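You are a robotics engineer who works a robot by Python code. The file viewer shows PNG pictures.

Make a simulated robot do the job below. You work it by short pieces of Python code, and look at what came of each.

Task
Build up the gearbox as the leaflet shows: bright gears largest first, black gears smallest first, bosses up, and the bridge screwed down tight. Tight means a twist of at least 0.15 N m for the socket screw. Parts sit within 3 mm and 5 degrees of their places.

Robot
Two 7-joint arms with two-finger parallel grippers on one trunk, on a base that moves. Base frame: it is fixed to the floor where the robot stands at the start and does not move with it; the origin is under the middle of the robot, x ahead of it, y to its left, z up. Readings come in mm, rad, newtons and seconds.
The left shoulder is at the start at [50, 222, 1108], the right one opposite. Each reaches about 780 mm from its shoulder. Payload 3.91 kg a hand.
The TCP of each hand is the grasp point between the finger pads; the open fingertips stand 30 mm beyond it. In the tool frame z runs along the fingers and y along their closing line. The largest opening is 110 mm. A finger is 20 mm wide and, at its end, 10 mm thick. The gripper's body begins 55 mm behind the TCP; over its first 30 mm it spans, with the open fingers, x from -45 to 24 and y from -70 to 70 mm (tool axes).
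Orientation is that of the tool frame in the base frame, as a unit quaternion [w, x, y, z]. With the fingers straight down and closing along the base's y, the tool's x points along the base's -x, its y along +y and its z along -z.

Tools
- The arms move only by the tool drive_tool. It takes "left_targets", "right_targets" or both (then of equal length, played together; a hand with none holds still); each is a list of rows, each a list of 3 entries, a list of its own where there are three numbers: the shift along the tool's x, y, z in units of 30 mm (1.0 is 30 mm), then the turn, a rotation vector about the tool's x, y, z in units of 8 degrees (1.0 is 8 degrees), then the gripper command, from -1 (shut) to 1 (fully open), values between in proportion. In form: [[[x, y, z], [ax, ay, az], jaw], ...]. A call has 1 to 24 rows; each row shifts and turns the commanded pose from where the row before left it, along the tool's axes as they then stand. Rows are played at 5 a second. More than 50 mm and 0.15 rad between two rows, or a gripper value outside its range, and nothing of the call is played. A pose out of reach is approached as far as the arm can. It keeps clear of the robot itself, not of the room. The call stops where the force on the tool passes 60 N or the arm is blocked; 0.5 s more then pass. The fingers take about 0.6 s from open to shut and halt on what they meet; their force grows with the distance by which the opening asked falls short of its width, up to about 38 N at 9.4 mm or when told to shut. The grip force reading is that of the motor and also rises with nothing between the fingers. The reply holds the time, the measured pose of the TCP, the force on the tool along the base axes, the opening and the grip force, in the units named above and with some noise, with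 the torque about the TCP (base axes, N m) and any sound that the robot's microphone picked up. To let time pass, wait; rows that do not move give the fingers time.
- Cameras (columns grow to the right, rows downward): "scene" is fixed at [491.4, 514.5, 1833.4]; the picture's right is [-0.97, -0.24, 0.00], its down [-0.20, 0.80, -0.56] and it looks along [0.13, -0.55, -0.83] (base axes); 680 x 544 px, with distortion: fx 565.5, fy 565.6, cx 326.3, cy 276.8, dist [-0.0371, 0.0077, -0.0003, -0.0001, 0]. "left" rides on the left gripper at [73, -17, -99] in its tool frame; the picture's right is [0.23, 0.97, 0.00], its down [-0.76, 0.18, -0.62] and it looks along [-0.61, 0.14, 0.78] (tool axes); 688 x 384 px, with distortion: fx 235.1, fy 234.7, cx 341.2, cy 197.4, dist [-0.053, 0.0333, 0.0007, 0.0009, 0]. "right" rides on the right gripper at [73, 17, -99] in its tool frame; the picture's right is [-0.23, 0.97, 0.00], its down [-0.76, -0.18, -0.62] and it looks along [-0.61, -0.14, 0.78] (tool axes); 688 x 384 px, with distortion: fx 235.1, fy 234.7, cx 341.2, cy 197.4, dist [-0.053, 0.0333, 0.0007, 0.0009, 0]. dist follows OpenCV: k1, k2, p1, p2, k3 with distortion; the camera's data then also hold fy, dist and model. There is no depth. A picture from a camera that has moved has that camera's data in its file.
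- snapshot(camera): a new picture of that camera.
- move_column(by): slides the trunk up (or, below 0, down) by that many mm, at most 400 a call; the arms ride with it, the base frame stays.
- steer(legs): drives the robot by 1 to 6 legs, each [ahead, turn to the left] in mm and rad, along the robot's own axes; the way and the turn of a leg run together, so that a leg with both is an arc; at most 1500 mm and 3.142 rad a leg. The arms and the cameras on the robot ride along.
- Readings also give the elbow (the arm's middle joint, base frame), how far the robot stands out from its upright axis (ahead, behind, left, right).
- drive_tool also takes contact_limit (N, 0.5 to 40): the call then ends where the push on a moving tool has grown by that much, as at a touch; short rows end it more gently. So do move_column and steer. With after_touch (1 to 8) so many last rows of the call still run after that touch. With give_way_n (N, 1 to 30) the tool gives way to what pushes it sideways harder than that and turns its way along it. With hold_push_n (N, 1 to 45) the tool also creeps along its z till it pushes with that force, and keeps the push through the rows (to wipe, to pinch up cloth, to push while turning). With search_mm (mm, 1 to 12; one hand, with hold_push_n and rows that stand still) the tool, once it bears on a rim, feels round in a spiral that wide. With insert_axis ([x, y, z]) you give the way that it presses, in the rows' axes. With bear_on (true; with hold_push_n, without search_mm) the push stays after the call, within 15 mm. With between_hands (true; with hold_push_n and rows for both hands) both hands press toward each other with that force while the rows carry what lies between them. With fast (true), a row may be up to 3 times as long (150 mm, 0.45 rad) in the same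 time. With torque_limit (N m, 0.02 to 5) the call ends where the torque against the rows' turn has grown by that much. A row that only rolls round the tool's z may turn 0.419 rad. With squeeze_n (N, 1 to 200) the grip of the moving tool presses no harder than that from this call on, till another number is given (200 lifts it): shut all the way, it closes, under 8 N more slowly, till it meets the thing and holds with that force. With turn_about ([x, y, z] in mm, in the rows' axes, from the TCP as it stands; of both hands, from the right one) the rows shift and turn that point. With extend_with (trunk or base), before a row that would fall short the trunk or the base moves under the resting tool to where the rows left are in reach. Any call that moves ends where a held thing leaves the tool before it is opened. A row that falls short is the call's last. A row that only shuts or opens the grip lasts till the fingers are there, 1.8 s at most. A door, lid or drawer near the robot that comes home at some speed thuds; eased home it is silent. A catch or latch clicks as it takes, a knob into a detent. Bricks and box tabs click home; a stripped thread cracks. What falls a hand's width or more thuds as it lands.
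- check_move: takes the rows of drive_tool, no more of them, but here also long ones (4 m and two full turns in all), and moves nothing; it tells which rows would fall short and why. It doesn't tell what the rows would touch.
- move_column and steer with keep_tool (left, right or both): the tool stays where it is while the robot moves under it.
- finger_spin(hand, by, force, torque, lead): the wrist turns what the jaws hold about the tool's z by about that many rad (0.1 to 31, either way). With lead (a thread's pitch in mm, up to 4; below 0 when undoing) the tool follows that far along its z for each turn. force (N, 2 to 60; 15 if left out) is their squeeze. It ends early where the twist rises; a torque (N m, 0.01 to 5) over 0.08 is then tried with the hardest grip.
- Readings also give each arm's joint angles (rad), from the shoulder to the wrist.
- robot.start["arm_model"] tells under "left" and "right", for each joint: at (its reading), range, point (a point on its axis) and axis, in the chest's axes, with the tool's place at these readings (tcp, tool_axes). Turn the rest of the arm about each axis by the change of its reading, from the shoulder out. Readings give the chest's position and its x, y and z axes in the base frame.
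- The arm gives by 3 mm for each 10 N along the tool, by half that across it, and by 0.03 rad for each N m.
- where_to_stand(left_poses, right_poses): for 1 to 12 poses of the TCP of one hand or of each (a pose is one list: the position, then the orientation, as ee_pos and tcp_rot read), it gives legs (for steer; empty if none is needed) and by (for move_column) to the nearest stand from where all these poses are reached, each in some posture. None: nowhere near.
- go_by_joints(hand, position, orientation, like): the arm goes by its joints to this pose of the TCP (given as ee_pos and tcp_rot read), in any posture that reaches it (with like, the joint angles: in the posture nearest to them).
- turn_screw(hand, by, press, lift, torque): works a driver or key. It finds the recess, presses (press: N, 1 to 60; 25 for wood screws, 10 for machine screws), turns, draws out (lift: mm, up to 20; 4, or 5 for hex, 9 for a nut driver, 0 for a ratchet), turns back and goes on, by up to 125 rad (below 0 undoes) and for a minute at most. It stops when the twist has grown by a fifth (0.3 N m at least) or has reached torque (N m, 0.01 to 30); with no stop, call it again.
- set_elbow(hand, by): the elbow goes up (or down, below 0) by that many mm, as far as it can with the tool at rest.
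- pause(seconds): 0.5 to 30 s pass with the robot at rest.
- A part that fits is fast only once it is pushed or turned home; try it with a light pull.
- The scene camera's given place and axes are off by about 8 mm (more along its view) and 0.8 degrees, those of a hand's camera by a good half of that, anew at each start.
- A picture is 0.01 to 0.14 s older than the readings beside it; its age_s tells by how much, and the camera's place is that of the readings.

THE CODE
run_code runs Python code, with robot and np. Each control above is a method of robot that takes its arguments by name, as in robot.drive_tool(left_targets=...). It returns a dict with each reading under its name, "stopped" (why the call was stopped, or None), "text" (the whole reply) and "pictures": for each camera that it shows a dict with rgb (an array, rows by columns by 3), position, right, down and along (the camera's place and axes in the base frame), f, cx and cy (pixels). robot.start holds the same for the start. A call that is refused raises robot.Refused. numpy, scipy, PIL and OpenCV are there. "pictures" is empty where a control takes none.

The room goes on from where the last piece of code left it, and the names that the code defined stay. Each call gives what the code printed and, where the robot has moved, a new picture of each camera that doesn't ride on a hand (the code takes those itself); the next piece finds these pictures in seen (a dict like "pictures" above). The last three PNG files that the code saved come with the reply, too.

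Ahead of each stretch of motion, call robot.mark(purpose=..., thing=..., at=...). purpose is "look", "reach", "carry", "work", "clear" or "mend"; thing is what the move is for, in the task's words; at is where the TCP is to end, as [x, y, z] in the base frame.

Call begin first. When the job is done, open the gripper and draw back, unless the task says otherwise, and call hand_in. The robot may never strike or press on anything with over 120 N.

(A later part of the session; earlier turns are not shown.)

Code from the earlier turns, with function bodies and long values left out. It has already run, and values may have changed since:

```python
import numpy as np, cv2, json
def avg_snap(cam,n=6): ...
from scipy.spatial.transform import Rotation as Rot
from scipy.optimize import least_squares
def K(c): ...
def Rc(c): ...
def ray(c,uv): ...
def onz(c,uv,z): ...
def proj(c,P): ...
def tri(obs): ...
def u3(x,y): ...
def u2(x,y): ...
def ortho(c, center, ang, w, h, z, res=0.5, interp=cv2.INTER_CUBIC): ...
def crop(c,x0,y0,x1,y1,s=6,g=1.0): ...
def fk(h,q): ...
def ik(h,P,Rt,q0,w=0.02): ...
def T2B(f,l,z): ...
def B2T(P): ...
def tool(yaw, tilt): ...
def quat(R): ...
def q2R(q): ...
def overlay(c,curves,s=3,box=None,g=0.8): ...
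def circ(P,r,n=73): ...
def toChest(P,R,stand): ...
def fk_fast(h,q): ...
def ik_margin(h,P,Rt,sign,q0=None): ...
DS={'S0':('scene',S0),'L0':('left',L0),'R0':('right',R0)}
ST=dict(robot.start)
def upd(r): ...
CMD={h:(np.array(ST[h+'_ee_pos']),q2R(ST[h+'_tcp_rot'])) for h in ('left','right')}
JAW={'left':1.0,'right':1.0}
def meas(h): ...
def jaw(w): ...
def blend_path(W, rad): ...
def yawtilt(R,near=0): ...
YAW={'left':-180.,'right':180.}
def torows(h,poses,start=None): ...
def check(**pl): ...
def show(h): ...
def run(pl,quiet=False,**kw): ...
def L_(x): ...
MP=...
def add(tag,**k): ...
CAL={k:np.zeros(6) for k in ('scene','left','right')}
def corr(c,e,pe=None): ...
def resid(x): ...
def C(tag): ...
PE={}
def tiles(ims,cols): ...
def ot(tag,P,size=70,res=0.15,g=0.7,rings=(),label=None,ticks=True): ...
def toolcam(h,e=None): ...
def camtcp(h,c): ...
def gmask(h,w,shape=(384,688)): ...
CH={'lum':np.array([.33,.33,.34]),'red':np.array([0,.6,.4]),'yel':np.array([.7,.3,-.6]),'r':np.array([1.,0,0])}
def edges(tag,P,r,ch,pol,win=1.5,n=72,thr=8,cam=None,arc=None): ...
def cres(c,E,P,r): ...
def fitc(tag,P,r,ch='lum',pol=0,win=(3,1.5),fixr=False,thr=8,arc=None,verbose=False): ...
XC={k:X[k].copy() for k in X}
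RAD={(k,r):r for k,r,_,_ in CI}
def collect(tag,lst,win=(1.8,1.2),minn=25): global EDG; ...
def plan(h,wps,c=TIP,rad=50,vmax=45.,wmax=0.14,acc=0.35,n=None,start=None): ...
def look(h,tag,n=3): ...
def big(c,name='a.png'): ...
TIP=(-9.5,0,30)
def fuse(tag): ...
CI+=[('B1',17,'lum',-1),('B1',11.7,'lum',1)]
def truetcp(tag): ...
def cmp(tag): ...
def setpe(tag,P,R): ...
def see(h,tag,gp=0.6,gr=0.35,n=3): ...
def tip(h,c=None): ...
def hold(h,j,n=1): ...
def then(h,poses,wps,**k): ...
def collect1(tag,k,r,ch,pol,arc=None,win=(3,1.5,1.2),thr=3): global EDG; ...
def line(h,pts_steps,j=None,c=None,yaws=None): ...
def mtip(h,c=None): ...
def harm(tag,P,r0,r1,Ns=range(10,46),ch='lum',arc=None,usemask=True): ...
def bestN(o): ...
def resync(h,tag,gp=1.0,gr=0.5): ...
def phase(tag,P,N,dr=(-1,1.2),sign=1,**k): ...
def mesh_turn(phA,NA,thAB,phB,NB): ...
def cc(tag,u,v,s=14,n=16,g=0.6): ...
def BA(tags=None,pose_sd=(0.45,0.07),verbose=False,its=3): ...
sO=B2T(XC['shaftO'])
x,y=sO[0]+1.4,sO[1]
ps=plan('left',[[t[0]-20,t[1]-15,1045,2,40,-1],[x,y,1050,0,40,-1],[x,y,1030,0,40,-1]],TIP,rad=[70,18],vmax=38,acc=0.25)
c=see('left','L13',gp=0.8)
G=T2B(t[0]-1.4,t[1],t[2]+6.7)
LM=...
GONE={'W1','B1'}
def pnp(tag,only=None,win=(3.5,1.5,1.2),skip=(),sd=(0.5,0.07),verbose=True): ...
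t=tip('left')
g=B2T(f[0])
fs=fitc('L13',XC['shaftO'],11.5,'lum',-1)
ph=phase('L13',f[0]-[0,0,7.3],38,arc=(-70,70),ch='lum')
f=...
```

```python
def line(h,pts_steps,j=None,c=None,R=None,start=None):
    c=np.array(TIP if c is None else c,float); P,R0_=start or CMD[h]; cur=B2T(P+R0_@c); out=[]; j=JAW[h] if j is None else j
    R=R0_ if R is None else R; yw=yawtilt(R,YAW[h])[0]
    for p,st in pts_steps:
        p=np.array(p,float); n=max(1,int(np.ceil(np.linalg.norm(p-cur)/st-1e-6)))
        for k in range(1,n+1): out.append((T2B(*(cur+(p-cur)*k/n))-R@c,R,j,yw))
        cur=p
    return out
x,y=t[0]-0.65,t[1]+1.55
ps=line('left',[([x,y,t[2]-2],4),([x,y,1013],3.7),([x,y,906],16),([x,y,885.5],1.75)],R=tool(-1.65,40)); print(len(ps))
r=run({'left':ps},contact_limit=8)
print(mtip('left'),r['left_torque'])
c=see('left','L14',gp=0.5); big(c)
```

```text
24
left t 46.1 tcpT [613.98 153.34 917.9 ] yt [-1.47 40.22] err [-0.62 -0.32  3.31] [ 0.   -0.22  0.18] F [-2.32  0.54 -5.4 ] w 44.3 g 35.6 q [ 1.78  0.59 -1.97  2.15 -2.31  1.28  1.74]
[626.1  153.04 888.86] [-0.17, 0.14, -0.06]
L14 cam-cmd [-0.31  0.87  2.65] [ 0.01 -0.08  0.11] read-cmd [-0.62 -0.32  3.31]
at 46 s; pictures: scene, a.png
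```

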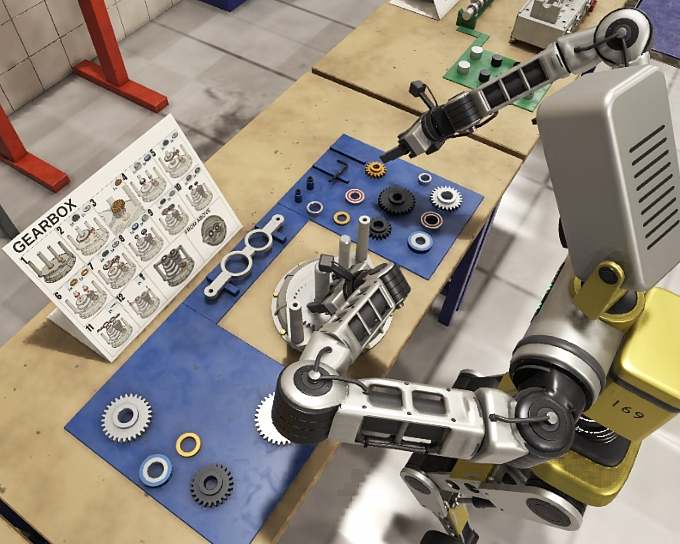

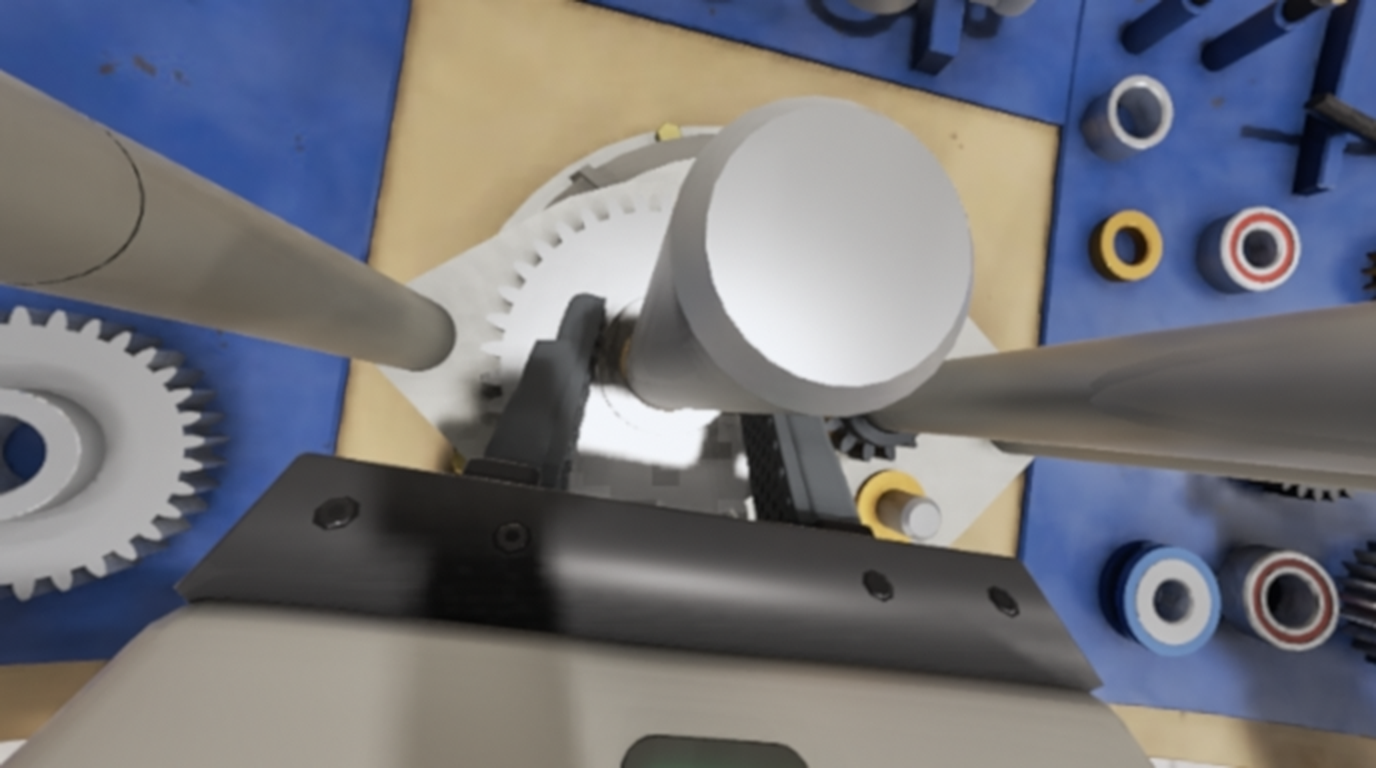

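```python
pnp('L14',skip=('shaftO','shaftI','postL','postR'))
t=tip('left'); print(t)
CMD['left']=(CMD['left'][0]-[0,0,1.0],CMD['left'][1]); t=tip('left')
pb=B2T(XC['blueL']); pi=B2T(XC['idler'])
robot.mark(purpose='clear',thing='largest bright gear',at=L_(T2B(t[0]-40,t[1],1000)))
run({'left':hold('left',jaw(60))},quiet=True)
def retreat(h,w,back=28,top=1040,dl=0):
    t=tip(h); y,tl=yawtilt(CMD[h][1],YAW[h]); b=back*tl/40.
    return [[t[0]-b,t[1],min(t[2]+40,top-10),y,tl,jaw(w)],[t[0]-b-4,t[1]+dl,top,y,tl,jaw(w)]]
pl=plan('left',retreat('left',60,dl=5)+[[670,440,1010,18,40,jaw(72)],[pb[0]-1,pb[1],925,25,40,jaw(72)],[pb[0]-1,pb[1],858,25,40,jaw(72)]],TIP,rad=[20,50,70,35])
pr=plan('right',[[pi[0]-1,pi[1],915,0,40,jaw(48)],[pi[0]-1,pi[1],862,0,40,jaw(48)]],TIP,rad=30,n=10)
sb=B2T(XC['stub']); print(sb,len(pl))
test=then('right',pr[-1:],[[pi[0],pi[1],837,0,40,-1],[pi[0]-20,pi[1],960,0,40,-1],[sb[0]-20,sb[1]-20,960,0,40,-1],[sb[0],sb[1],890,0,40,-1]],rad=20,vmax=70)
check(left=pl); check(right=test)
```

```text
pnp [-0.26 -0.23  0.19] [ 0.04 -0.1   0.04] redS[ 0.2 -0.1] redS[-0.1  0.2] redL[-0.1 -0.1] redL[-0.1 -0. ] washR[ 0.2 -0.2] sleeveA[-0.1  0.2] blueR[-0.1  0.1]
[626.36 153.44 887.2 ]
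[586.02  53.92 888.86] 17
every row is in reach
right hand would fall short: row 8, 9, 10, 11 (row 8: joint 1, 2 at its end (1 is at the shoulder); short by 16.0 mm and 0.0 rad; another posture of the arm reaches the last pose; with extend_with the robot looks for a place from which the rows are in reach)
at 48 s; pictures: scene
```

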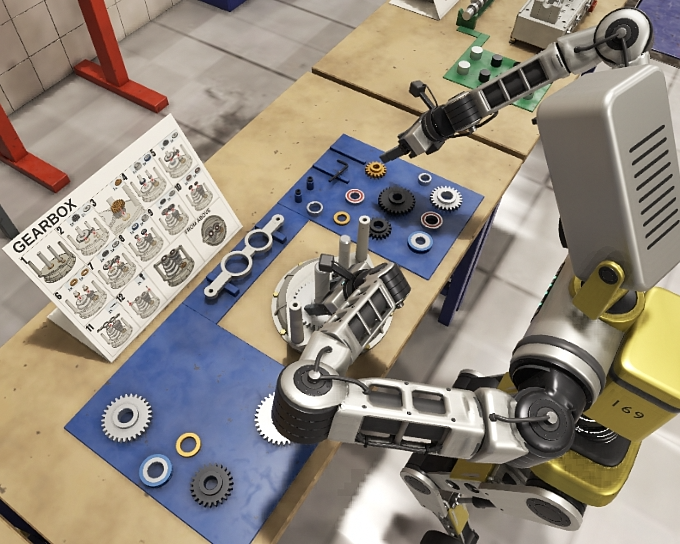

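```python
robot.mark(purpose='reach',thing='large blue collar',at=L_(pl[-1][0]))
run({'left':pl})
c=see('left','L15',gp=0.8); big(c)
S2=look('scene','S2',8)
def chestpose():
    o=np.array([165.7,-0.2,ST['chest position'][2]]) if 'CH0' not in globals() else CH0
    a=ST['robot x, y, heading'][2]; return np.array(ST['chest position']),Rot.from_rotvec([0,0,a]).as_matrix()
o,Rb=chestpose()
Rt=tool(0,40); Pt=T2B(pi[0]-1,pi[1],885)-Rt@np.array(TIP)
q0=np.array(ST['right_joint angles'])
for seed in ([0.8,0.89,-0.85,1.57,-2.38,1.02,0.58],[1.2,1.2,-1.4,1.6,-2.1,0.8,0.7],[0.5,1.4,-0.7,1.6,-2.1,0.7,0.7]):
    q1,e=ik('right',Rb.T@(Pt-o),Rb.T@Rt,np.array(seed),w=0.1); print(q1,e)
    for s_ in np.linspace(0,1,6):
        p,R,pp=fk('right',q0+(q1-q0)*s_); print('   ',B2T(o+Rb@(p+R@np.array(TIP))),np.round(np.degrees(Rot.from_matrix(Rb@R@Rt.T).magnitude())),B2T(o+Rb@pp[3]))
```

```text
left t 51.4 tcpT [677.22 573.72 886.9 ] yt [24.82 40.02] err [ 1.55  0.63 -0.19] [-0.15 -0.09 -0.18] F [ 0.34 -0.94  0.  ] w 72.2 g 0.0 q [ 1.68  1.34 -1.97  1.57 -2.13  0.78  0.97]
L15 cam-cmd [ 1.76  1.1  -0.83] [-0.09  0.01 -0.28] read-cmd [ 1.55  0.63 -0.19]
[ 0.91  0.93 -0.81  1.62 -2.29  1.17  0.54] 1.5345248389391103e-05
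    [ 690.29 -230.67  959.05] 0.0 [ 352.79 -331.83 1311.49]
    [ 682.87 -390.22 1016.31] 18.0 [ 270.7  -404.19 1279.79]
    [ 649.41 -483.07  994.45] 26.0 [ 221.12 -450.09 1203.32]
    [ 649.39 -486.37  928.46] 26.0 [ 224.01 -464.42 1110.44]
    [ 694.43 -407.34  878.8 ] 17.0 [ 278.54 -445.78 1035.68]
    [ 754.58 -275.78  885.  ] 0.0 [ 363.68 -396.54 1006.12]
[ 1.31  1.04 -1.39  1.62 -2.14  0.97  0.71] 1.8710773795275328e-05
    [ 690.29 -230.67  959.05] 0.0 [ 352.79 -331.83 1311.49]
    [ 669.69 -414.04 1019.42] 21.0 [ 257.67 -401.41 1288.04]
    [ 625.48 -505.3   983.31] 32.0 [ 203.35 -447.14 1213.15]
    [ 633.19 -488.52  906.17] 31.0 [ 212.77 -464.58 1125.51]
    [ 690.36 -393.53  863.7 ] 20.0 [ 278.51 -452.77 1069.05]
    [ 754.58 -275.78  885.  ] 0.0 [ 367.32 -414.13 1072.18]
[ 0.94  0.94 -0.85  1.62 -2.27  1.15  0.56] 6.45227357591872e-05
    [ 690.29 -230.67  959.05] 0.0 [ 352.79 -331.83 1311.49]
    [ 681.97 -391.83 1016.49] 18.0 [ 269.92 -403.76 1280.69]
    [ 647.71 -484.67  993.85] 27.0 [ 219.99 -449.65 1204.85]
    [ 648.05 -486.83  927.2 ] 27.0 [ 223.11 -464.47 1112.74]
    [ 693.95 -406.8   877.93] 17.0 [ 278.2  -446.83 1039.3 ]
    [ 754.58 -275.78  885.  ] 0.0 [ 363.74 -399.   1011.74]
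at 51 s; pictures: scene, a.png
```

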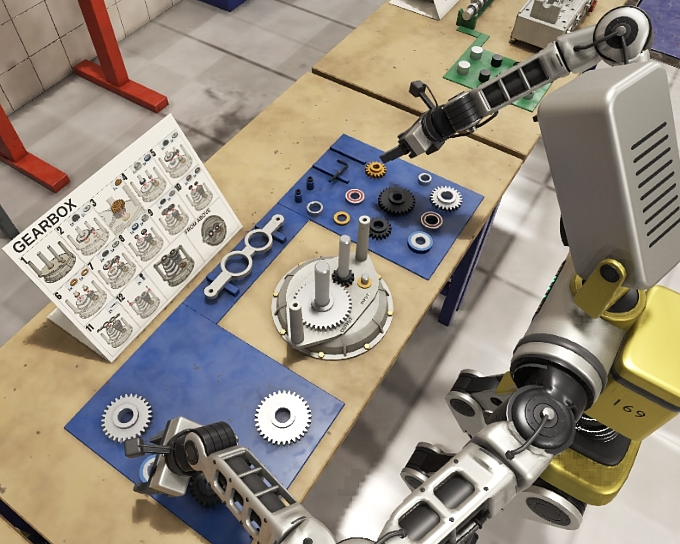

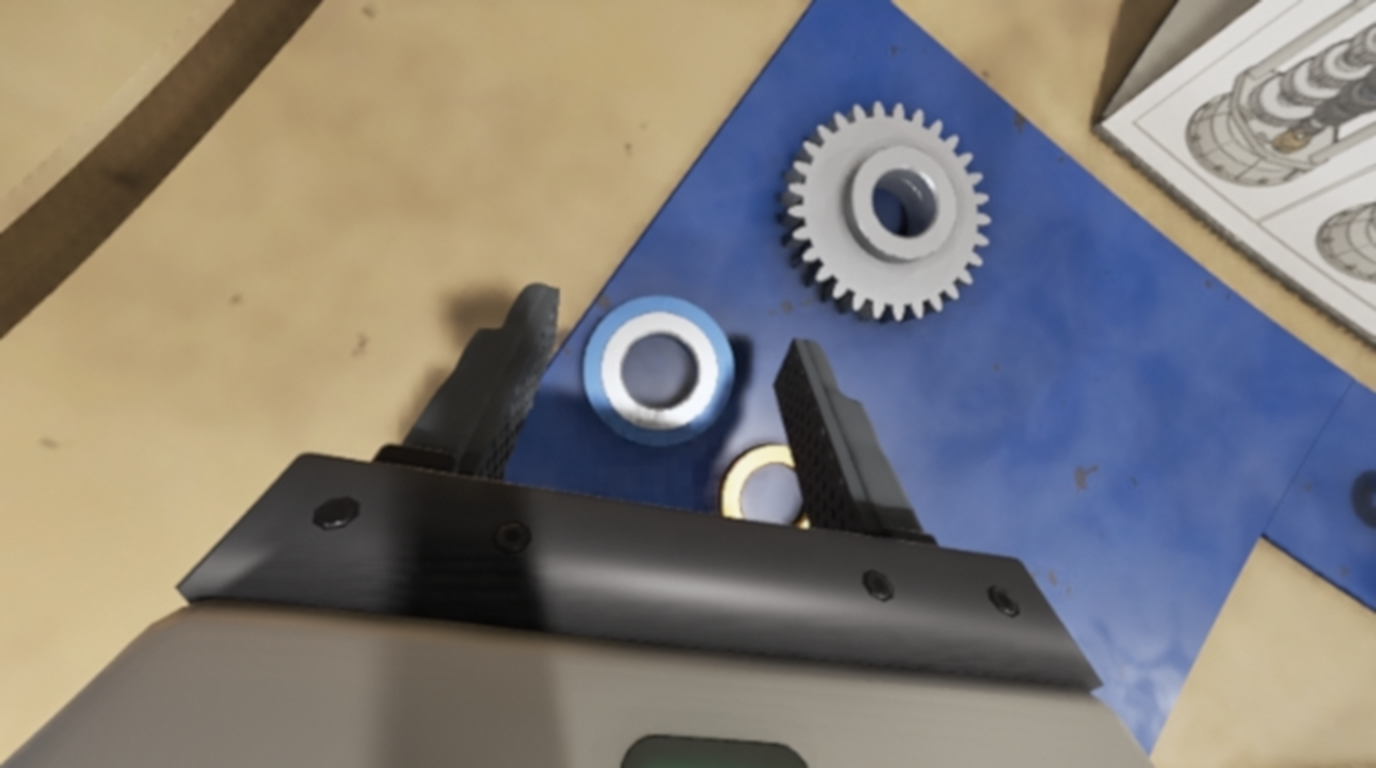

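```python
robot.mark(purpose='reach',thing='brass gear',at=L_(T2B(pi[0]-13,pi[1],866)))
r=upd(robot.set_elbow(hand='right',by=-215)); print(r['right_elbow'],r['right_joint angles']); show('right')
CMD['right']=(0.5*(CMD['right'][0]+meas('right')[0]),CMD['right'][1])
pr=plan('right',[[pi[0]-1,pi[1],905,0,40,jaw(48)],[pi[0]-1,pi[1],862,0,40,jaw(48)]],TIP,rad=30)
test=then('right',pr[-1:],[[pi[0],pi[1],837,0,40,-1],[pi[0]-20,pi[1],960,0,40,-1],[sb[0]-20,sb[1]-20,960,0,40,-1],[sb[0],sb[1],890,0,40,-1]],rad=20,vmax=70)
check(right=test)
run({'right':pr})
c=see('right','R3',gp=0.8); big(c)
```

```text
[181.6, -515.8, 1171.1] [-1.157, 2.04, 1.14, 1.97, -2.012, 1.016, 1.026]
right t 53.2 tcpT [ 678.09 -228.03  989.6 ] yt [-0.04 39.92] err [-0.52  1.87 -0.15] [-0.14  0.    0.04] F [ 0.58 -0.43  0.5 ] w 69.4 g 0.0 q [-1.16  2.04  1.14  1.97 -2.01  1.02  1.03]
right hand would fall short: row 8, 9, 10, 11 (row 8: joint 1, 2 at its end (1 is at the shoulder); short by 16.0 mm and 0.0 rad; another posture of the arm reaches the last pose; with extend_with the robot looks for a place from which the rows are in reach)
right t 54.8 tcpT [ 742.78 -274.51  889.4 ] yt [-0.12 39.93] err [ 0.21  1.28 -1.69] [-0.05  0.07 -0.12] F [-0.2   0.25  0.  ] w 47.5 g 0.1 q [-1.13  2.28  0.68  1.61 -1.99  0.52  1.07]
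R3 cam-cmd [-1.23  0.52 -0.4 ] [-0.14  0.02 -0.15] read-cmd [ 0.21  1.28 -1.69]
at 55 s; pictures: scene, a.png
```

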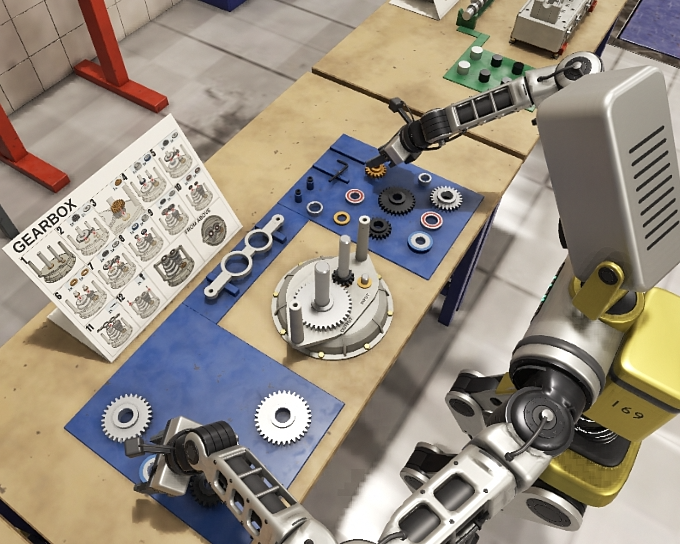

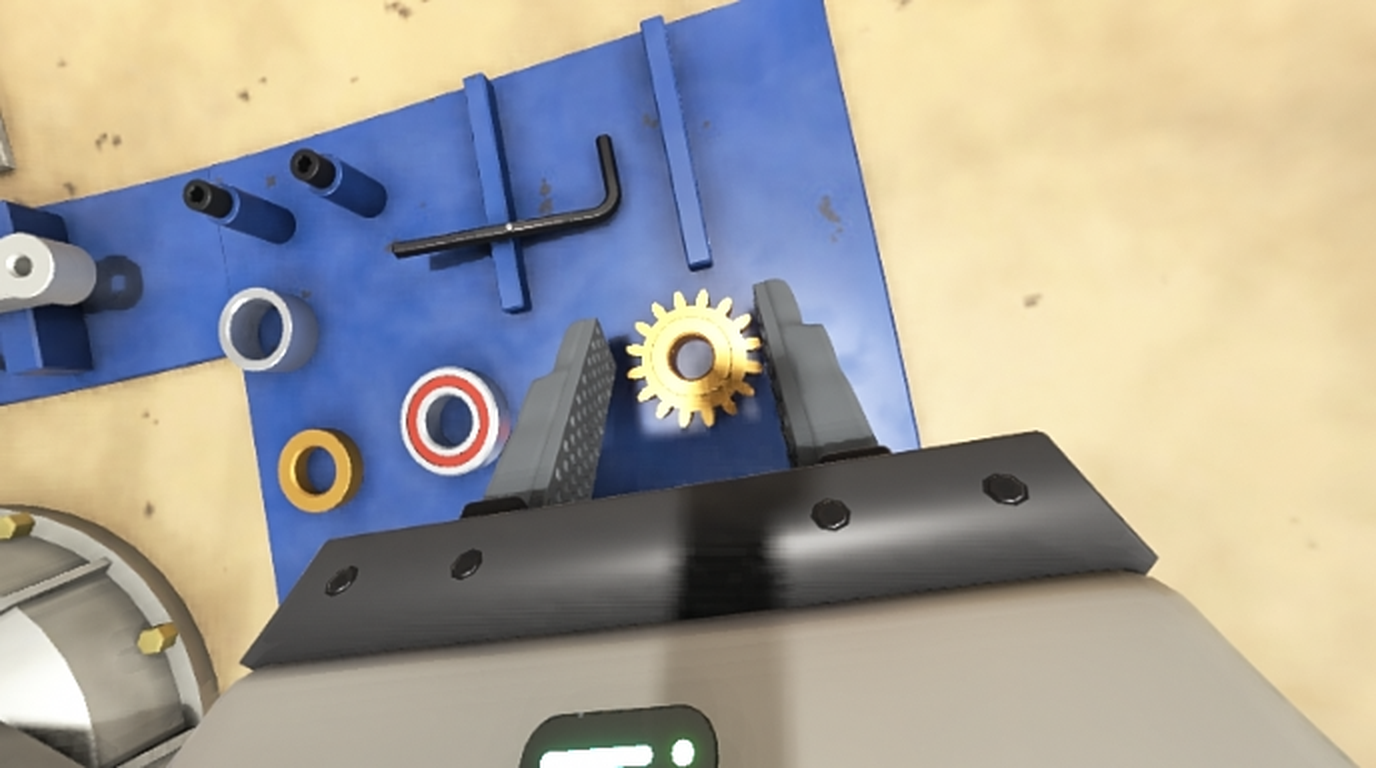

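```python
XC['stub']=T2B(585,54,891); XC['idler'][2]=844
for t_ in MP: MP[t_].pop('idler',None)
collect('R3',[c for c in CI if c[0] in ('redS','washR','sleeveA','brR')],win=(3,1.5,1.2))
for tg in ('R3','R2','L6','L5','S0','L13'): collect1(tg,'idler',8.3,'r',1,win=(3,1.5,1.2),thr=8)
collect('L14',[c for c in CI if c[0] in ('redS','washR','sleeveA','redL','blueR')],win=(2,1.5,1.2))
collect1('L14','shaftO',12,'lum',-1,win=(6,3,1.5,1.2))
collect('L13',[c for c in CI if c[0] in ('redS','washR','sleeveA','redL','blueR','postL','postR','brL','brR','W2','washL')],win=(2,1.5,1.2)); collect1('L13','postL',11,'r',-1); collect1('L13','shaftO',12,'lum',-1)
tiles([ot('L14',XC['stub'],50,.1,g=1.2),ot('L6',XC['stub'],50,.1,g=.7),ot('S2',XC['stub'],50,.1,g=1.2),ot('R3',XC['idler'],60,.12,g=1.3),ot('L14',np.r_[XC['shaftI'][:2],888.5],70,.14,g=.6),ot('S2',np.r_[XC['shaftI'][:2],888.5],100,.2,g=.6)],3).save('b.png')
```

```text
R3 idler [ 753.73 -274.62  844.  ] [ 8.7 72.   0.1]
R2 idler [ 755.05 -275.17  844.  ] [ 8.44 72.    0.1 ]
L6 idler [ 754.71 -273.8   844.  ] [ 7.51 72.    0.28]
L5 idler [ 755.09 -274.15  844.  ] [ 7.6  72.    0.11]
S0 idler [ 755.18 -274.73  844.  ] [ 8.47 72.    0.09]
L13 idler [ 755.02 -274.62  844.  ] [ 7.56 72.    0.1 ]
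L14 shaftO [ 624.99  153.   1006.78] [11.67 49.    0.11]
L13 postL [623.89 239.5  991.13] [10.94 72.    0.1 ]
L13 shaftO [ 625.24  153.16 1006.78] [11.7  72.    0.19]
at 55 s; pictures: b.png
```

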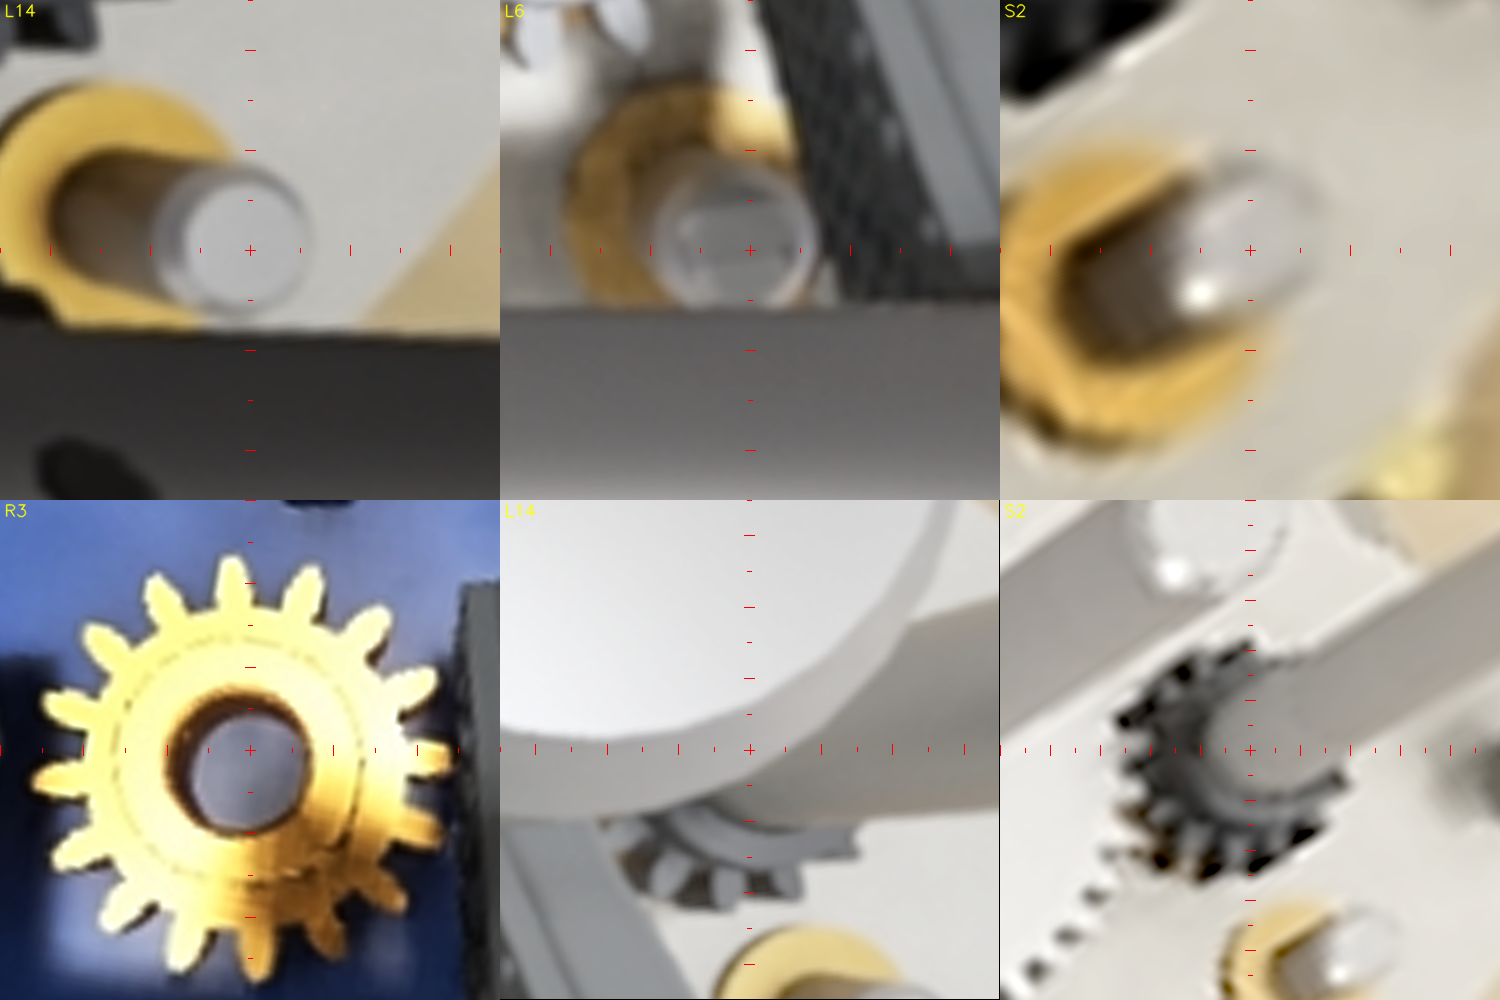

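```python
collect1('L14','stub',5.8,'lum',-1,win=(2,1.5,1.2)); 
MP['L6']={'stub':proj(C('L6'),T2B(585.6,55.2,891))}; MP['S0']['stub']=proj(C('S2'),T2B(585.8,54.4,891)); MP['L5']={'stub':u2(657,451)}
BA(its=2)
for k in ('postL','shaftO','shaftI','postR','stub','idler','sleeveB','blueL'): print(k,B2T(XC[k]))
print(np.linalg.norm((XC['stub']-XC['shaftI'])[:2])); cmp('R3')
for tg,a in (('S2',(-30,210)),('S2',(150,250)),('L14',(20,80))): print(tg,phase(tg,np.r_[XC['shaftO'][:2],888.5],38,arc=a))
for tg,a in (('S2',(115,220)),('L14',(135,215))): print(tg,phase(tg,np.r_[XC['shaftI'][:2],888.5],14,dr=(-2,0),arc=a,usemask=False))
tiles([ot('S2',np.r_[XC['shaftO'][:2],888.5],150,.2,g=1.5),ot('L14',np.r_[XC['shaftO'][:2],888.5],150,.2,g=2)],2).save('b.png')
```

```text
L14 stub [585.7  54.7 891. ] [ 5.84 56.    0.09]
scene [ 0.93 -2.15 -2.31  0.71  0.1  -0.49] [0.96 0.97 0.95 0.05 0.05 0.04]
left [ 2.   -1.73 -2.67  0.48  0.43 -0.08] [0.13 0.3  0.54 0.04 0.03 0.04]
right [ 0.96  0.25 -1.94 -0.1   0.06  0.04] [0.18 0.41 0.59 0.07 0.05 0.05]
finger [ 9.55 29.34  0.77] [0.11 0.51 0.17] cost 758.0 327
postL [623.88 239.32 991.12]
shaftO [ 625.06  153.3  1007.22]
shaftI [ 626.09   75.23 1007.2 ]
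postR [626.94   2.32 991.15]
stub [585.68  55.45 891.96]
idler [ 754.9  -274.9   843.46]
sleeveB [ 637.8  -315.3   837.78]
blueL [687.72 578.16 838.1 ]
44.98789823964591
R3 read-true [ 0.06  0.69 -0.93] [0.03 0.07 0.  ] cam-true [-1.38 -0.07  0.37] [-0.06  0.02 -0.02] cmd-true [-0.15 -0.59  0.76] [0.08 0.   0.13]
S2 (np.float64(-1.8727054632555122), np.float64(41.33950458500284))
S2 (np.float64(-2.932075906597266), np.float64(69.42868055242688))
L14 (np.float64(-1.1265487930602045), np.float64(12.712884623559763))
S2 (np.float64(-7.0947226704196025), np.float64(18.705931390337213))
L14 (np.float64(-4.970243040509971), np.float64(23.235710122373572))
at 55 s; pictures: b.png
```

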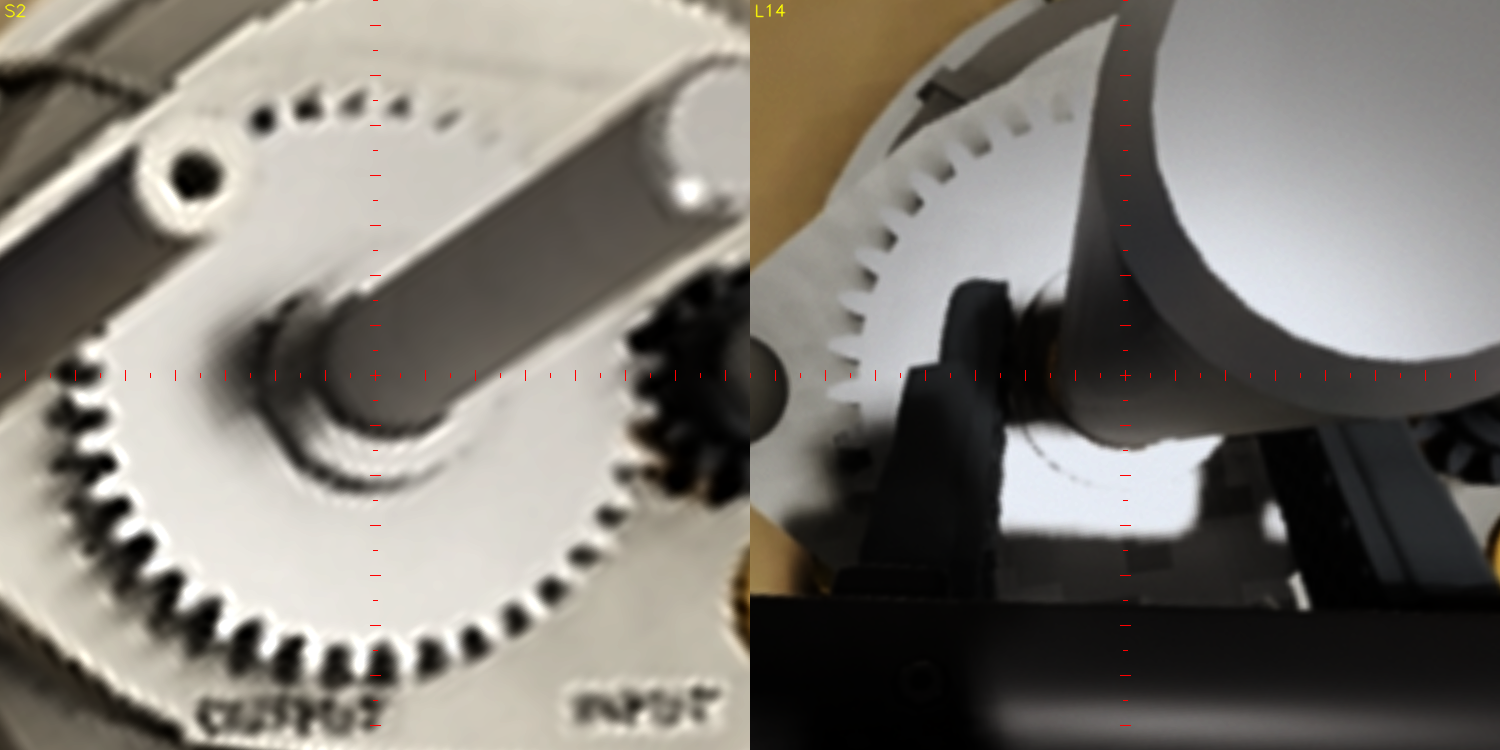

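```python
CMD['right']=truetcp('R3')
f=fitc('R3',XC['idler'],8.5,'r',1); pi=B2T(f[0]); ph=phase('R3',np.r_[f[0][:2],837],16,ch='r'); print(pi,ph)
sb=B2T(XC['stub']); sI=B2T(XC['shaftI']); sO=B2T(XC['shaftO'])
thS=np.degrees(np.arctan2(sb[1]-sI[1],sb[0]-sI[0])); d=mesh_turn(-7.3,14,thS,ph[0],16); print(thS,d)
def grasp(h,p,z,yaw,tilt,w,lead=1.0,c=None,vmax=14):
    a=np.radians(yaw)
    ps=plan(h,[[p[0]-lead*np.cos(a),p[1]-lead*np.sin(a),z,yaw,tilt,jaw(w)]],TIP if c is None else c,vmax=vmax)
    ps+=[ps[-1][:2]+(-1.,ps[-1][3])]
    r=run({h:ps}); print('tip',mtip(h,c)); return r
grasp('right',pi,837.8,-d,40,48)
c=see('right','R4',gp=0.5); t=tip('right'); print(t)
f=fitc('R4',XC['idler'],8.5,'r',1); print(B2T(f[0])-t,f[1:])
crop(c,240,100,460,280,6).save('a.png')
o,Rb=chestpose(); R1_=CMD['right'][1]
q0,e=ik('right',Rb.T@(T2B(735,-276,1015)-R1_@np.array(TIP)-o),Rb.T@R1_,np.array(ST['right_joint angles']),w=0.1); print(q0,e)
for tgt,seed in (((600,-120,1025),[1.7,0.9,-1.7,2.1,-2.1,1.4,1.4]),((600,-120,1025),[1.3,0.9,-1.2,2.1,-2.2,1.4,1.4]),((620,-200,1025),[1.3,1.2,-1.2,2.1,-2.2,1.4,1.2])):
    Rt=tool(0,40); Pt=T2B(*tgt)-Rt@np.array(TIP)
    q1,e=ik('right',Rb.T@(Pt-o),Rb.T@Rt,np.array(seed),w=0.1); print(q1,e)
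    for s_ in np.linspace(0,1,6):
        p,R,pp=fk('right',q0+(q1-q0)*s_); print('   ',B2T(o+Rb@(p+R@np.array(TIP))),np.round(np.degrees(Rot.from_matrix(Rb@R@Rt.T).magnitude())),B2T(o+Rb@pp[3]))
```

```text
[ 754.57 -274.8   843.46] (np.float64(3.1853414822029906), np.float64(69.67128049213271))
-153.91395031396095 -4.136498320879781
right t 56.8 tcpT [ 742.62 -275.52  866.8 ] yt [ 4.18 39.92] err [ 1.03  0.21 -0.09] [-0.13  0.07  0.04] F [ 0.26  1.05 -0.1 ] w 29.1 g 37.5 q [-1.16  2.31  0.6   1.57 -2.    0.39  1.05]
tip [ 754.56 -274.72  837.7 ]
R4 cam-cmd [-1.14 -1.25 -0.02] [-0.19  0.08  0.09] read-cmd [ 1.03  0.21 -0.09]
[ 753.53 -275.16  837.77]
[ 1.52 -0.07  5.69] (np.float64(8.998792798280338), 72, np.float64(0.10457045712029475))
[-0.79  2.16  0.77  1.68 -1.55  0.81  0.6 ] 9.725907058808351e-05
[ 1.89  0.94 -1.55  2.29 -1.93  1.5   1.35] 1.7924532748251648e-05
    [ 735. -276. 1015.] 4.0 [ 340.79 -405.27 1224.11]
    [ 659.13 -397.9  1026.34] 16.0 [ 249.61 -443.54 1208.34]
    [ 614.58 -395.16  983.75] 29.0 [ 215.18 -462.1  1141.57]
    [ 617.9  -296.67  962.34] 31.0 [ 253.64 -459.05 1084.79]
    [ 617.87 -180.03  986.35] 21.0 [ 330.84 -435.61 1090.53]
    [ 600. -120. 1025.] 0.0 [ 385.6  -395.59 1169.09]
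[ 1.53  0.89 -1.16  2.29 -2.03  1.71  1.26] 2.6394160540975867e-05
    [ 735. -276. 1015.] 4.0 [ 340.79 -405.27 1224.11]
    [ 658.84 -393.85 1020.8 ] 15.0 [ 255.65 -444.09 1203.79]
    [ 608.48 -400.51  979.23] 27.0 [ 220.28 -462.34 1137.1 ]
    [ 605.73 -318.74  953.09] 28.0 [ 251.67 -458.08 1072.45]
    [ 612.25 -206.42  974.93] 19.0 [ 328.89 -432.01 1056.59]
    [ 600. -120. 1025.] 0.0 [ 404.95 -387.24 1109.07]
[ 1.47  1.15 -1.1   2.22 -1.98  1.53  1.  ] 2.6635322152788832e-05
    [ 735. -276. 1015.] 4.0 [ 340.79 -405.27 1224.11]
    [ 669.78 -388.14 1035.24] 11.0 [ 261.53 -438.19 1216.77]
    [ 618.44 -416.78 1010.32] 20.0 [ 217.47 -458.04 1167.37]
    [ 607.94 -369.7   982.65] 21.0 [ 225.64 -463.32 1110.04]
    [ 618.24 -282.74  988.09] 14.0 [ 277.07 -453.91 1081.61]
    [ 620. -200. 1025.] 0.0 [ 341.38 -431.06 1104.35]
at 57 s; pictures: scene, a.png
```

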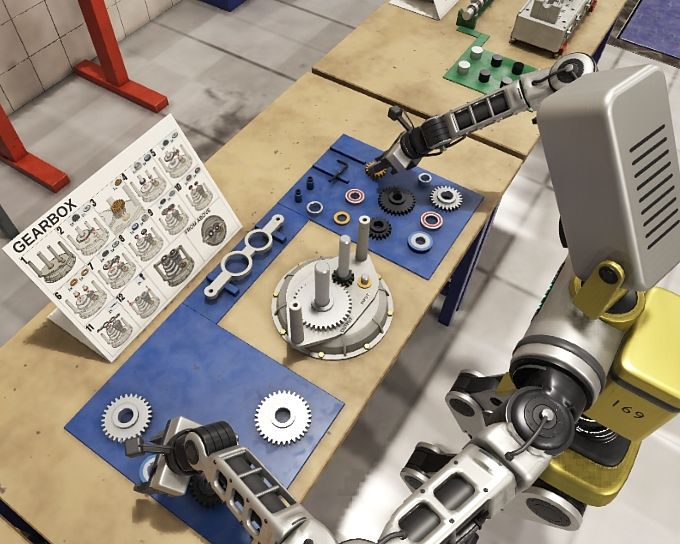

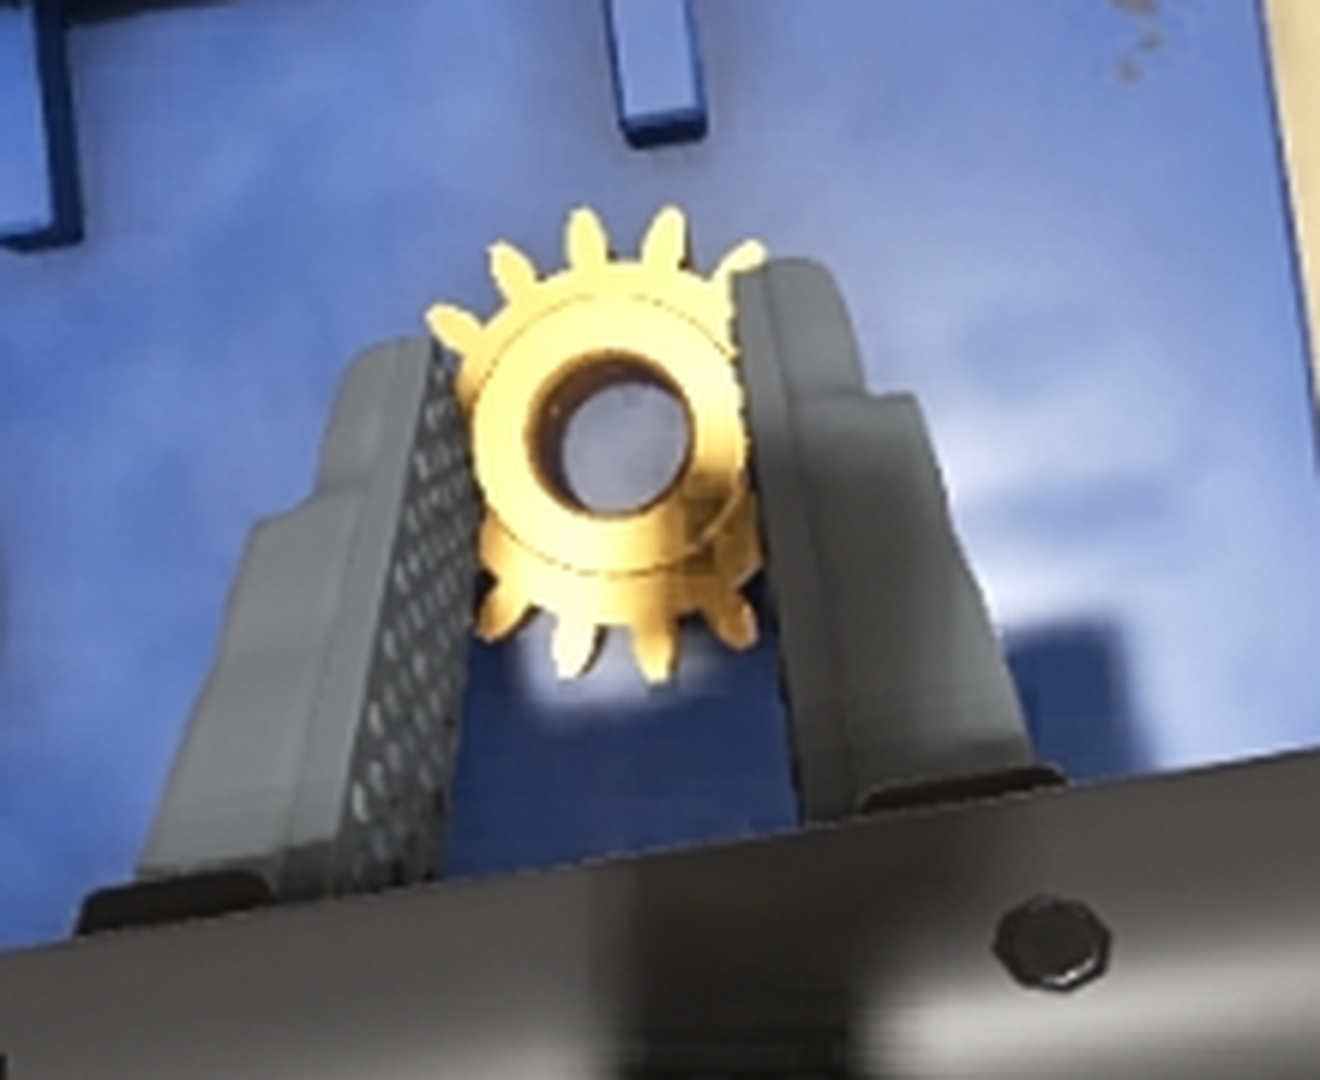

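```python
robot.mark(purpose='carry',thing='brass gear',at=L_(T2B(sb[0]-13,sb[1],918)))
t=tip('right')
run({'right':plan('right',[[t[0],t[1],900,4.1,40,-1],[735,-276,1015,2,40,-1]],TIP,rad=40)})
Rt=tool(0,40); Pt=T2B(595,-140,1025)-Rt@np.array(TIP)
r=upd(robot.go_by_joints(hand='right',position=L_(Pt),orientation=quat(Rt),like=[1.8,1.0,-1.5,2.25,-1.95,1.5,1.3]))
CMD['right']=(Pt,Rt); YAW['right']=0; show('right')
ps=plan('right',[[568,-20,985,0,40,-1],[575,52,945,0,40,-1],[sb[0]-1.5,sb[1],928,0,40,-1],[sb[0]-1.5,sb[1],914,0,40,-1]],TIP,rad=[40,25,8],vmax=35)
check(right=ps); print([L_(B2T(p[0]+p[1]@np.array(TIP))) for p in ps])
```

```text
right t 58.5 tcpT [ 722.29 -276.97 1044.3 ] yt [ 1.91 40.01] err [-0.71 -0.55  0.21] [ 0.1  -0.01 -0.09] F [-0.52  0.56 -1.  ] w 29.1 g 37.7 q [-0.68  2.24  0.59  1.69 -1.49  0.72  0.66]
Traceback (most recent call last):
  File "code46", line 6, in <module>
    r=upd(robot.go_by_joints(hand='right',position=L_(Pt),orientation=quat(Rt),like=[1.8,1.0,-1.5,2.25,-1.95,1.5,1.3]))
          ~~~~~~~~~~~~~~~~~~^^^^^^^^^^^^^^^^^^^^^^^^^^^^^^^^^^^^^^^^^^^^^^^^^^^^^^^^^^^^^^^^^^^^^^^^^^^^^^^^^^^^^^^^^^
Refused: it found no way there; nothing moved
at 59 s; pictures: scene
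```

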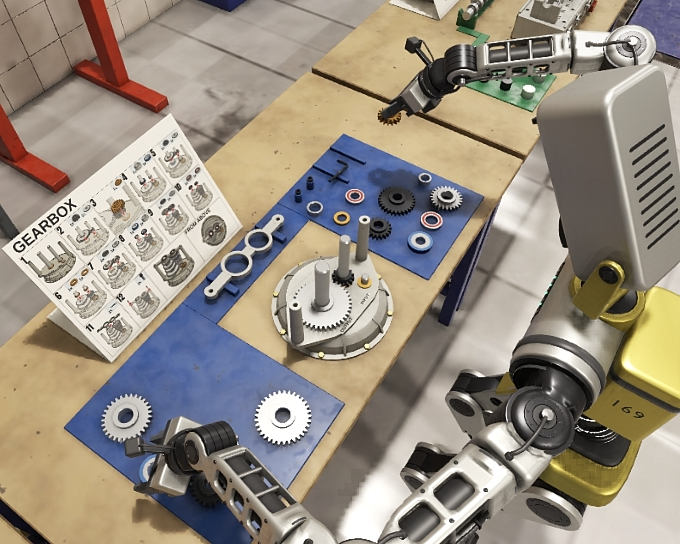

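```python
o,Rb=chestpose(); q0=np.array(ST['right_joint angles']); Pa=fk('right',q0)[0]
res=[]
for tgt in [(620,-200,1025),(600,-200,1025),(600,-250,1025),(590,-160,1015),(590,-160,1040),(620,-300,1015)]:
    for seed in ([1.47,1.15,-1.1,2.22,-1.98,1.53,1.0],[0.8,1.1,-0.5,2.22,-2.1,1.6,1.0],[0.3,1.2,-0.1,2.22,-2.1,1.6,1.0]):
        Rt=tool(0,40); Pt=T2B(*tgt)-Rt@np.array(TIP)
        q1,e=ik('right',Rb.T@(Pt-o),Rb.T@Rt,np.array(seed),w=0.1); Pb=fk('right',q1)[0]
        path=np.array([fk('right',q0+(q1-q0)*s_)[0] for s_ in np.linspace(0,1,15)])
        u=(Pb-Pa)/np.linalg.norm(Pb-Pa); s_=np.clip((path-Pa)@u,0,np.linalg.norm(Pb-Pa)); dev=np.linalg.norm(path-Pa-s_[:,None]*u,axis=1).max()
        print(tgt,q1,round(e,1),'dev',round(dev),'sink',round(min(Pa[2],Pb[2])-path[:,2].min()),'elbow',B2T(o+Rb@fk('right',q1)[2][3]))
```

```text
(620, -200, 1025) [ 1.47  1.15 -1.1   2.22 -1.98  1.53  1.  ] 0.0 dev 183 sink 38 elbow [ 341.53 -431.11 1104.22]
(620, -200, 1025) [ 1.05  0.97 -0.58  2.22 -2.12  1.78  0.87] 0.0 dev 177 sink 45 elbow [ 367.06 -405.11 1034.8 ]
(620, -200, 1025) [ 0.95  0.85 -0.44  2.22 -2.2   1.89  0.79] 0.0 dev 181 sink 51 elbow [ 378.74 -385.43 1005.98]
(600, -200, 1025) [ 1.47  1.2  -1.09  2.29 -1.95  1.54  1.03] 0.0 dev 174 sink 33 elbow [ 329.88 -436.8  1105.94]
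(600, -200, 1025) [ 1.03  1.01 -0.55  2.29 -2.08  1.8   0.91] 0.0 dev 167 sink 40 elbow [ 357.15 -412.08 1036.68]
(600, -200, 1025) [ 0.92  0.89 -0.41  2.29 -2.16  1.91  0.83] 0.0 dev 170 sink 47 elbow [ 369.96 -392.6  1007.11]
(600, -250, 1025) [ 1.45  1.37 -1.08  2.25 -1.89  1.42  0.87] 0.0 dev 159 sink 16 elbow [ 282.59 -453.9  1109.13]
(600, -250, 1025) [ 0.9   1.19 -0.43  2.25 -1.99  1.64  0.78] 0.0 dev 137 sink 18 elbow [ 307.78 -439.57 1049.85]
(600, -250, 1025) [ 0.79  1.06 -0.26  2.25 -2.06  1.77  0.72] 0.0 dev 138 sink 23 elbow [ 324.25 -423.47 1017.38]
(590, -160, 1015) [ 1.48  1.07 -1.12  2.35 -2.01  1.62  1.18] 0.0 dev 176 sink 52 elbow [ 362.73 -419.07 1102.77]
(590, -160, 1015) [ 1.07  0.88 -0.65  2.35 -2.15  1.89  1.03] 0.0 dev 177 sink 64 elbow [ 386.03 -388.75 1027.95]
(590, -160, 1015) [ 0.96  0.77 -0.51  2.35 -2.24  2.    0.94] 0.0 dev 182 sink 71 elbow [ 395.22 -367.    997.74]
(590, -160, 1040) [ 1.54  1.05 -1.09  2.32 -1.94  1.67  1.16] 0.0 dev 174 sink 37 elbow [ 368.17 -415.65 1113.21]
(590, -160, 1040) [ 1.16  0.86 -0.64  2.32 -2.09  1.94  1.03] 0.0 dev 176 sink 49 elbow [ 397.5  -383.69 1041.71]
(590, -160, 1040) [ 1.09  0.79 -0.55  2.32 -2.14  2.01  0.98] 0.0 dev 179 sink 54 elbow [ 404.2  -371.57 1025.12]
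(620, -300, 1015) [ 1.42  1.45 -1.11  2.12 -1.86  1.29  0.69] 0.0 dev 137 sink 15 elbow [ 258.69 -459.27 1109.68]
(620, -300, 1015) [ 0.78  1.32 -0.38  2.12 -1.94  1.46  0.63] 0.0 dev 106 sink 11 elbow [ 275.29 -452.15 1063.62]
(620, -300, 1015) [ 0.65  1.16 -0.16  2.12 -2.03  1.61  0.56] 0.0 dev 106 sink 14 elbow [ 293.2  -438.03 1024.7 ]
at 59 s; pictures: none, as the robot has not moved
```

```python
Rt=tool(0,40); Pt=T2B(600,-215,1025)-Rt@np.array(TIP)
r=upd(robot.go_by_joints(hand='right',position=L_(Pt),orientation=quat(Rt),like=[1.35,1.17,-0.95,2.27,-1.95,1.55,0.97]))
CMD['right']=(Pt,Rt); YAW['right']=0; show('right')
ps=plan('right',[[568,-20,985,0,40,-1],[575,52,945,0,40,-1],[sb[0]-1.5,sb[1],928,0,40,-1],[sb[0]-1.5,sb[1],914,0,40,-1]],TIP,rad=[40,25,8],vmax=35)
check(right=ps); print([L_(B2T(p[0]+p[1]@np.array(TIP))) for p in ps])
```

```text
right t 62.8 tcpT [ 589.11 -214.55 1054.5 ] yt [-0.12 39.93] err [1.11 0.45 0.41] [-0.05  0.07 -0.12] F [-0.49  0.46 -2.4 ] w 29.1 g 38.4 q [ 1.25  1.21 -0.85  2.29 -1.97  1.58  0.95]
every row is in reach
[[598.8, -208.0, 1023.6], [595.4, -186.8, 1019.2], [590.3, -155.8, 1012.9], [585.2, -124.8, 1006.5], [580.1, -93.9, 1000.2], [575.0, -62.9, 993.8], [571.1, -32.1, 986.0], [570.3, -2.3, 974.4], [572.5, 26.0, 959.5], [577.4, 51.5, 941.2], [584.2, 55.4, 921.3], [584.2, 55.4, 914.0]]
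at 63 s; pictures: scene
```

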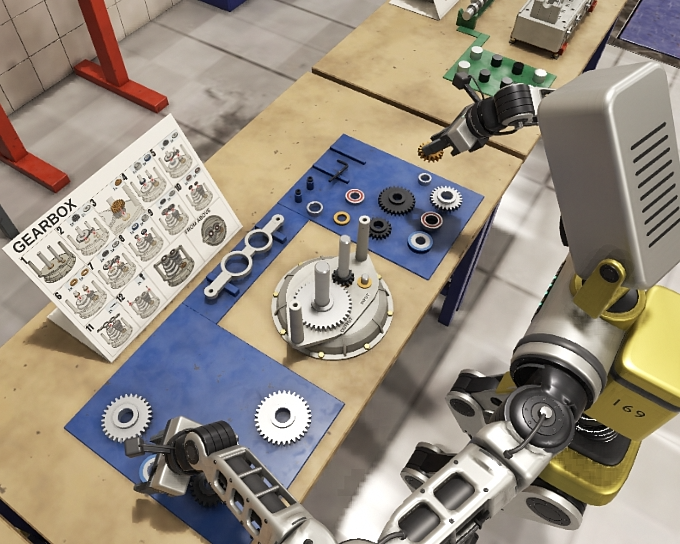

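```python
run({'right':ps})
c=see('right','R5',gp=0.8); big(c)
GONE|={'idler'}
pnp('R5'); t=tip('right'); print(t)
f=fitc('R5',T2B(t[0]+1.5,t[1],t[2]+5.8),8.9,'r',1); g=B2T(f[0]); print(g,f[1:],'stub',sb)
tiles([ot('R5',f[0],70,.12,g=1.2),ot('R5',XC['stub'],40,.07,g=1.),ot('R5',np.r_[XC['shaftI'][:2],888.5],70,.12,g=.6)],3).save('b.png')
print(phase('R5',f[0]-[0,0,6.5],16,ch='r',arc=(-50,50)),phase('R5',f[0]-[0,0,6.5],16,ch='r',arc=(130,230)))
```

```text
right t 65.7 tcpT [572.51  56.2  942.7 ] yt [-0.23 39.93] err [ 0.33  0.75 -0.39] [-0.01  0.07 -0.23] F [ 0.63  0.02 -1.6 ] w 29.1 g 38.0 q [ 1.54  0.28 -1.61  2.08 -2.31  1.7   1.77]
R5 cam-cmd [-0.04  1.22 -0.97] [-0.03  0.09 -0.12] read-cmd [ 0.33  0.75 -0.39]
pnp [-0.24  0.28  0.08] [ 0.02  0.04 -0.07] redL[-0.  -0.1] redL[0.  0.2] W2[ 0. -0.] blueR[ 0.  -0.1]
[583.95  56.49 913.51]
[585.53  56.43 919.31] (np.float64(9.130734344239734), 72, np.float64(0.10218055222129968)) stub [585.68  55.45 891.96]
(np.float64(-0.7510546843863793), np.float64(78.00297311746773)) (np.float64(2.1526731465098123), np.float64(11.759863892281789))
at 66 s; pictures: scene, a.png, b.png
```

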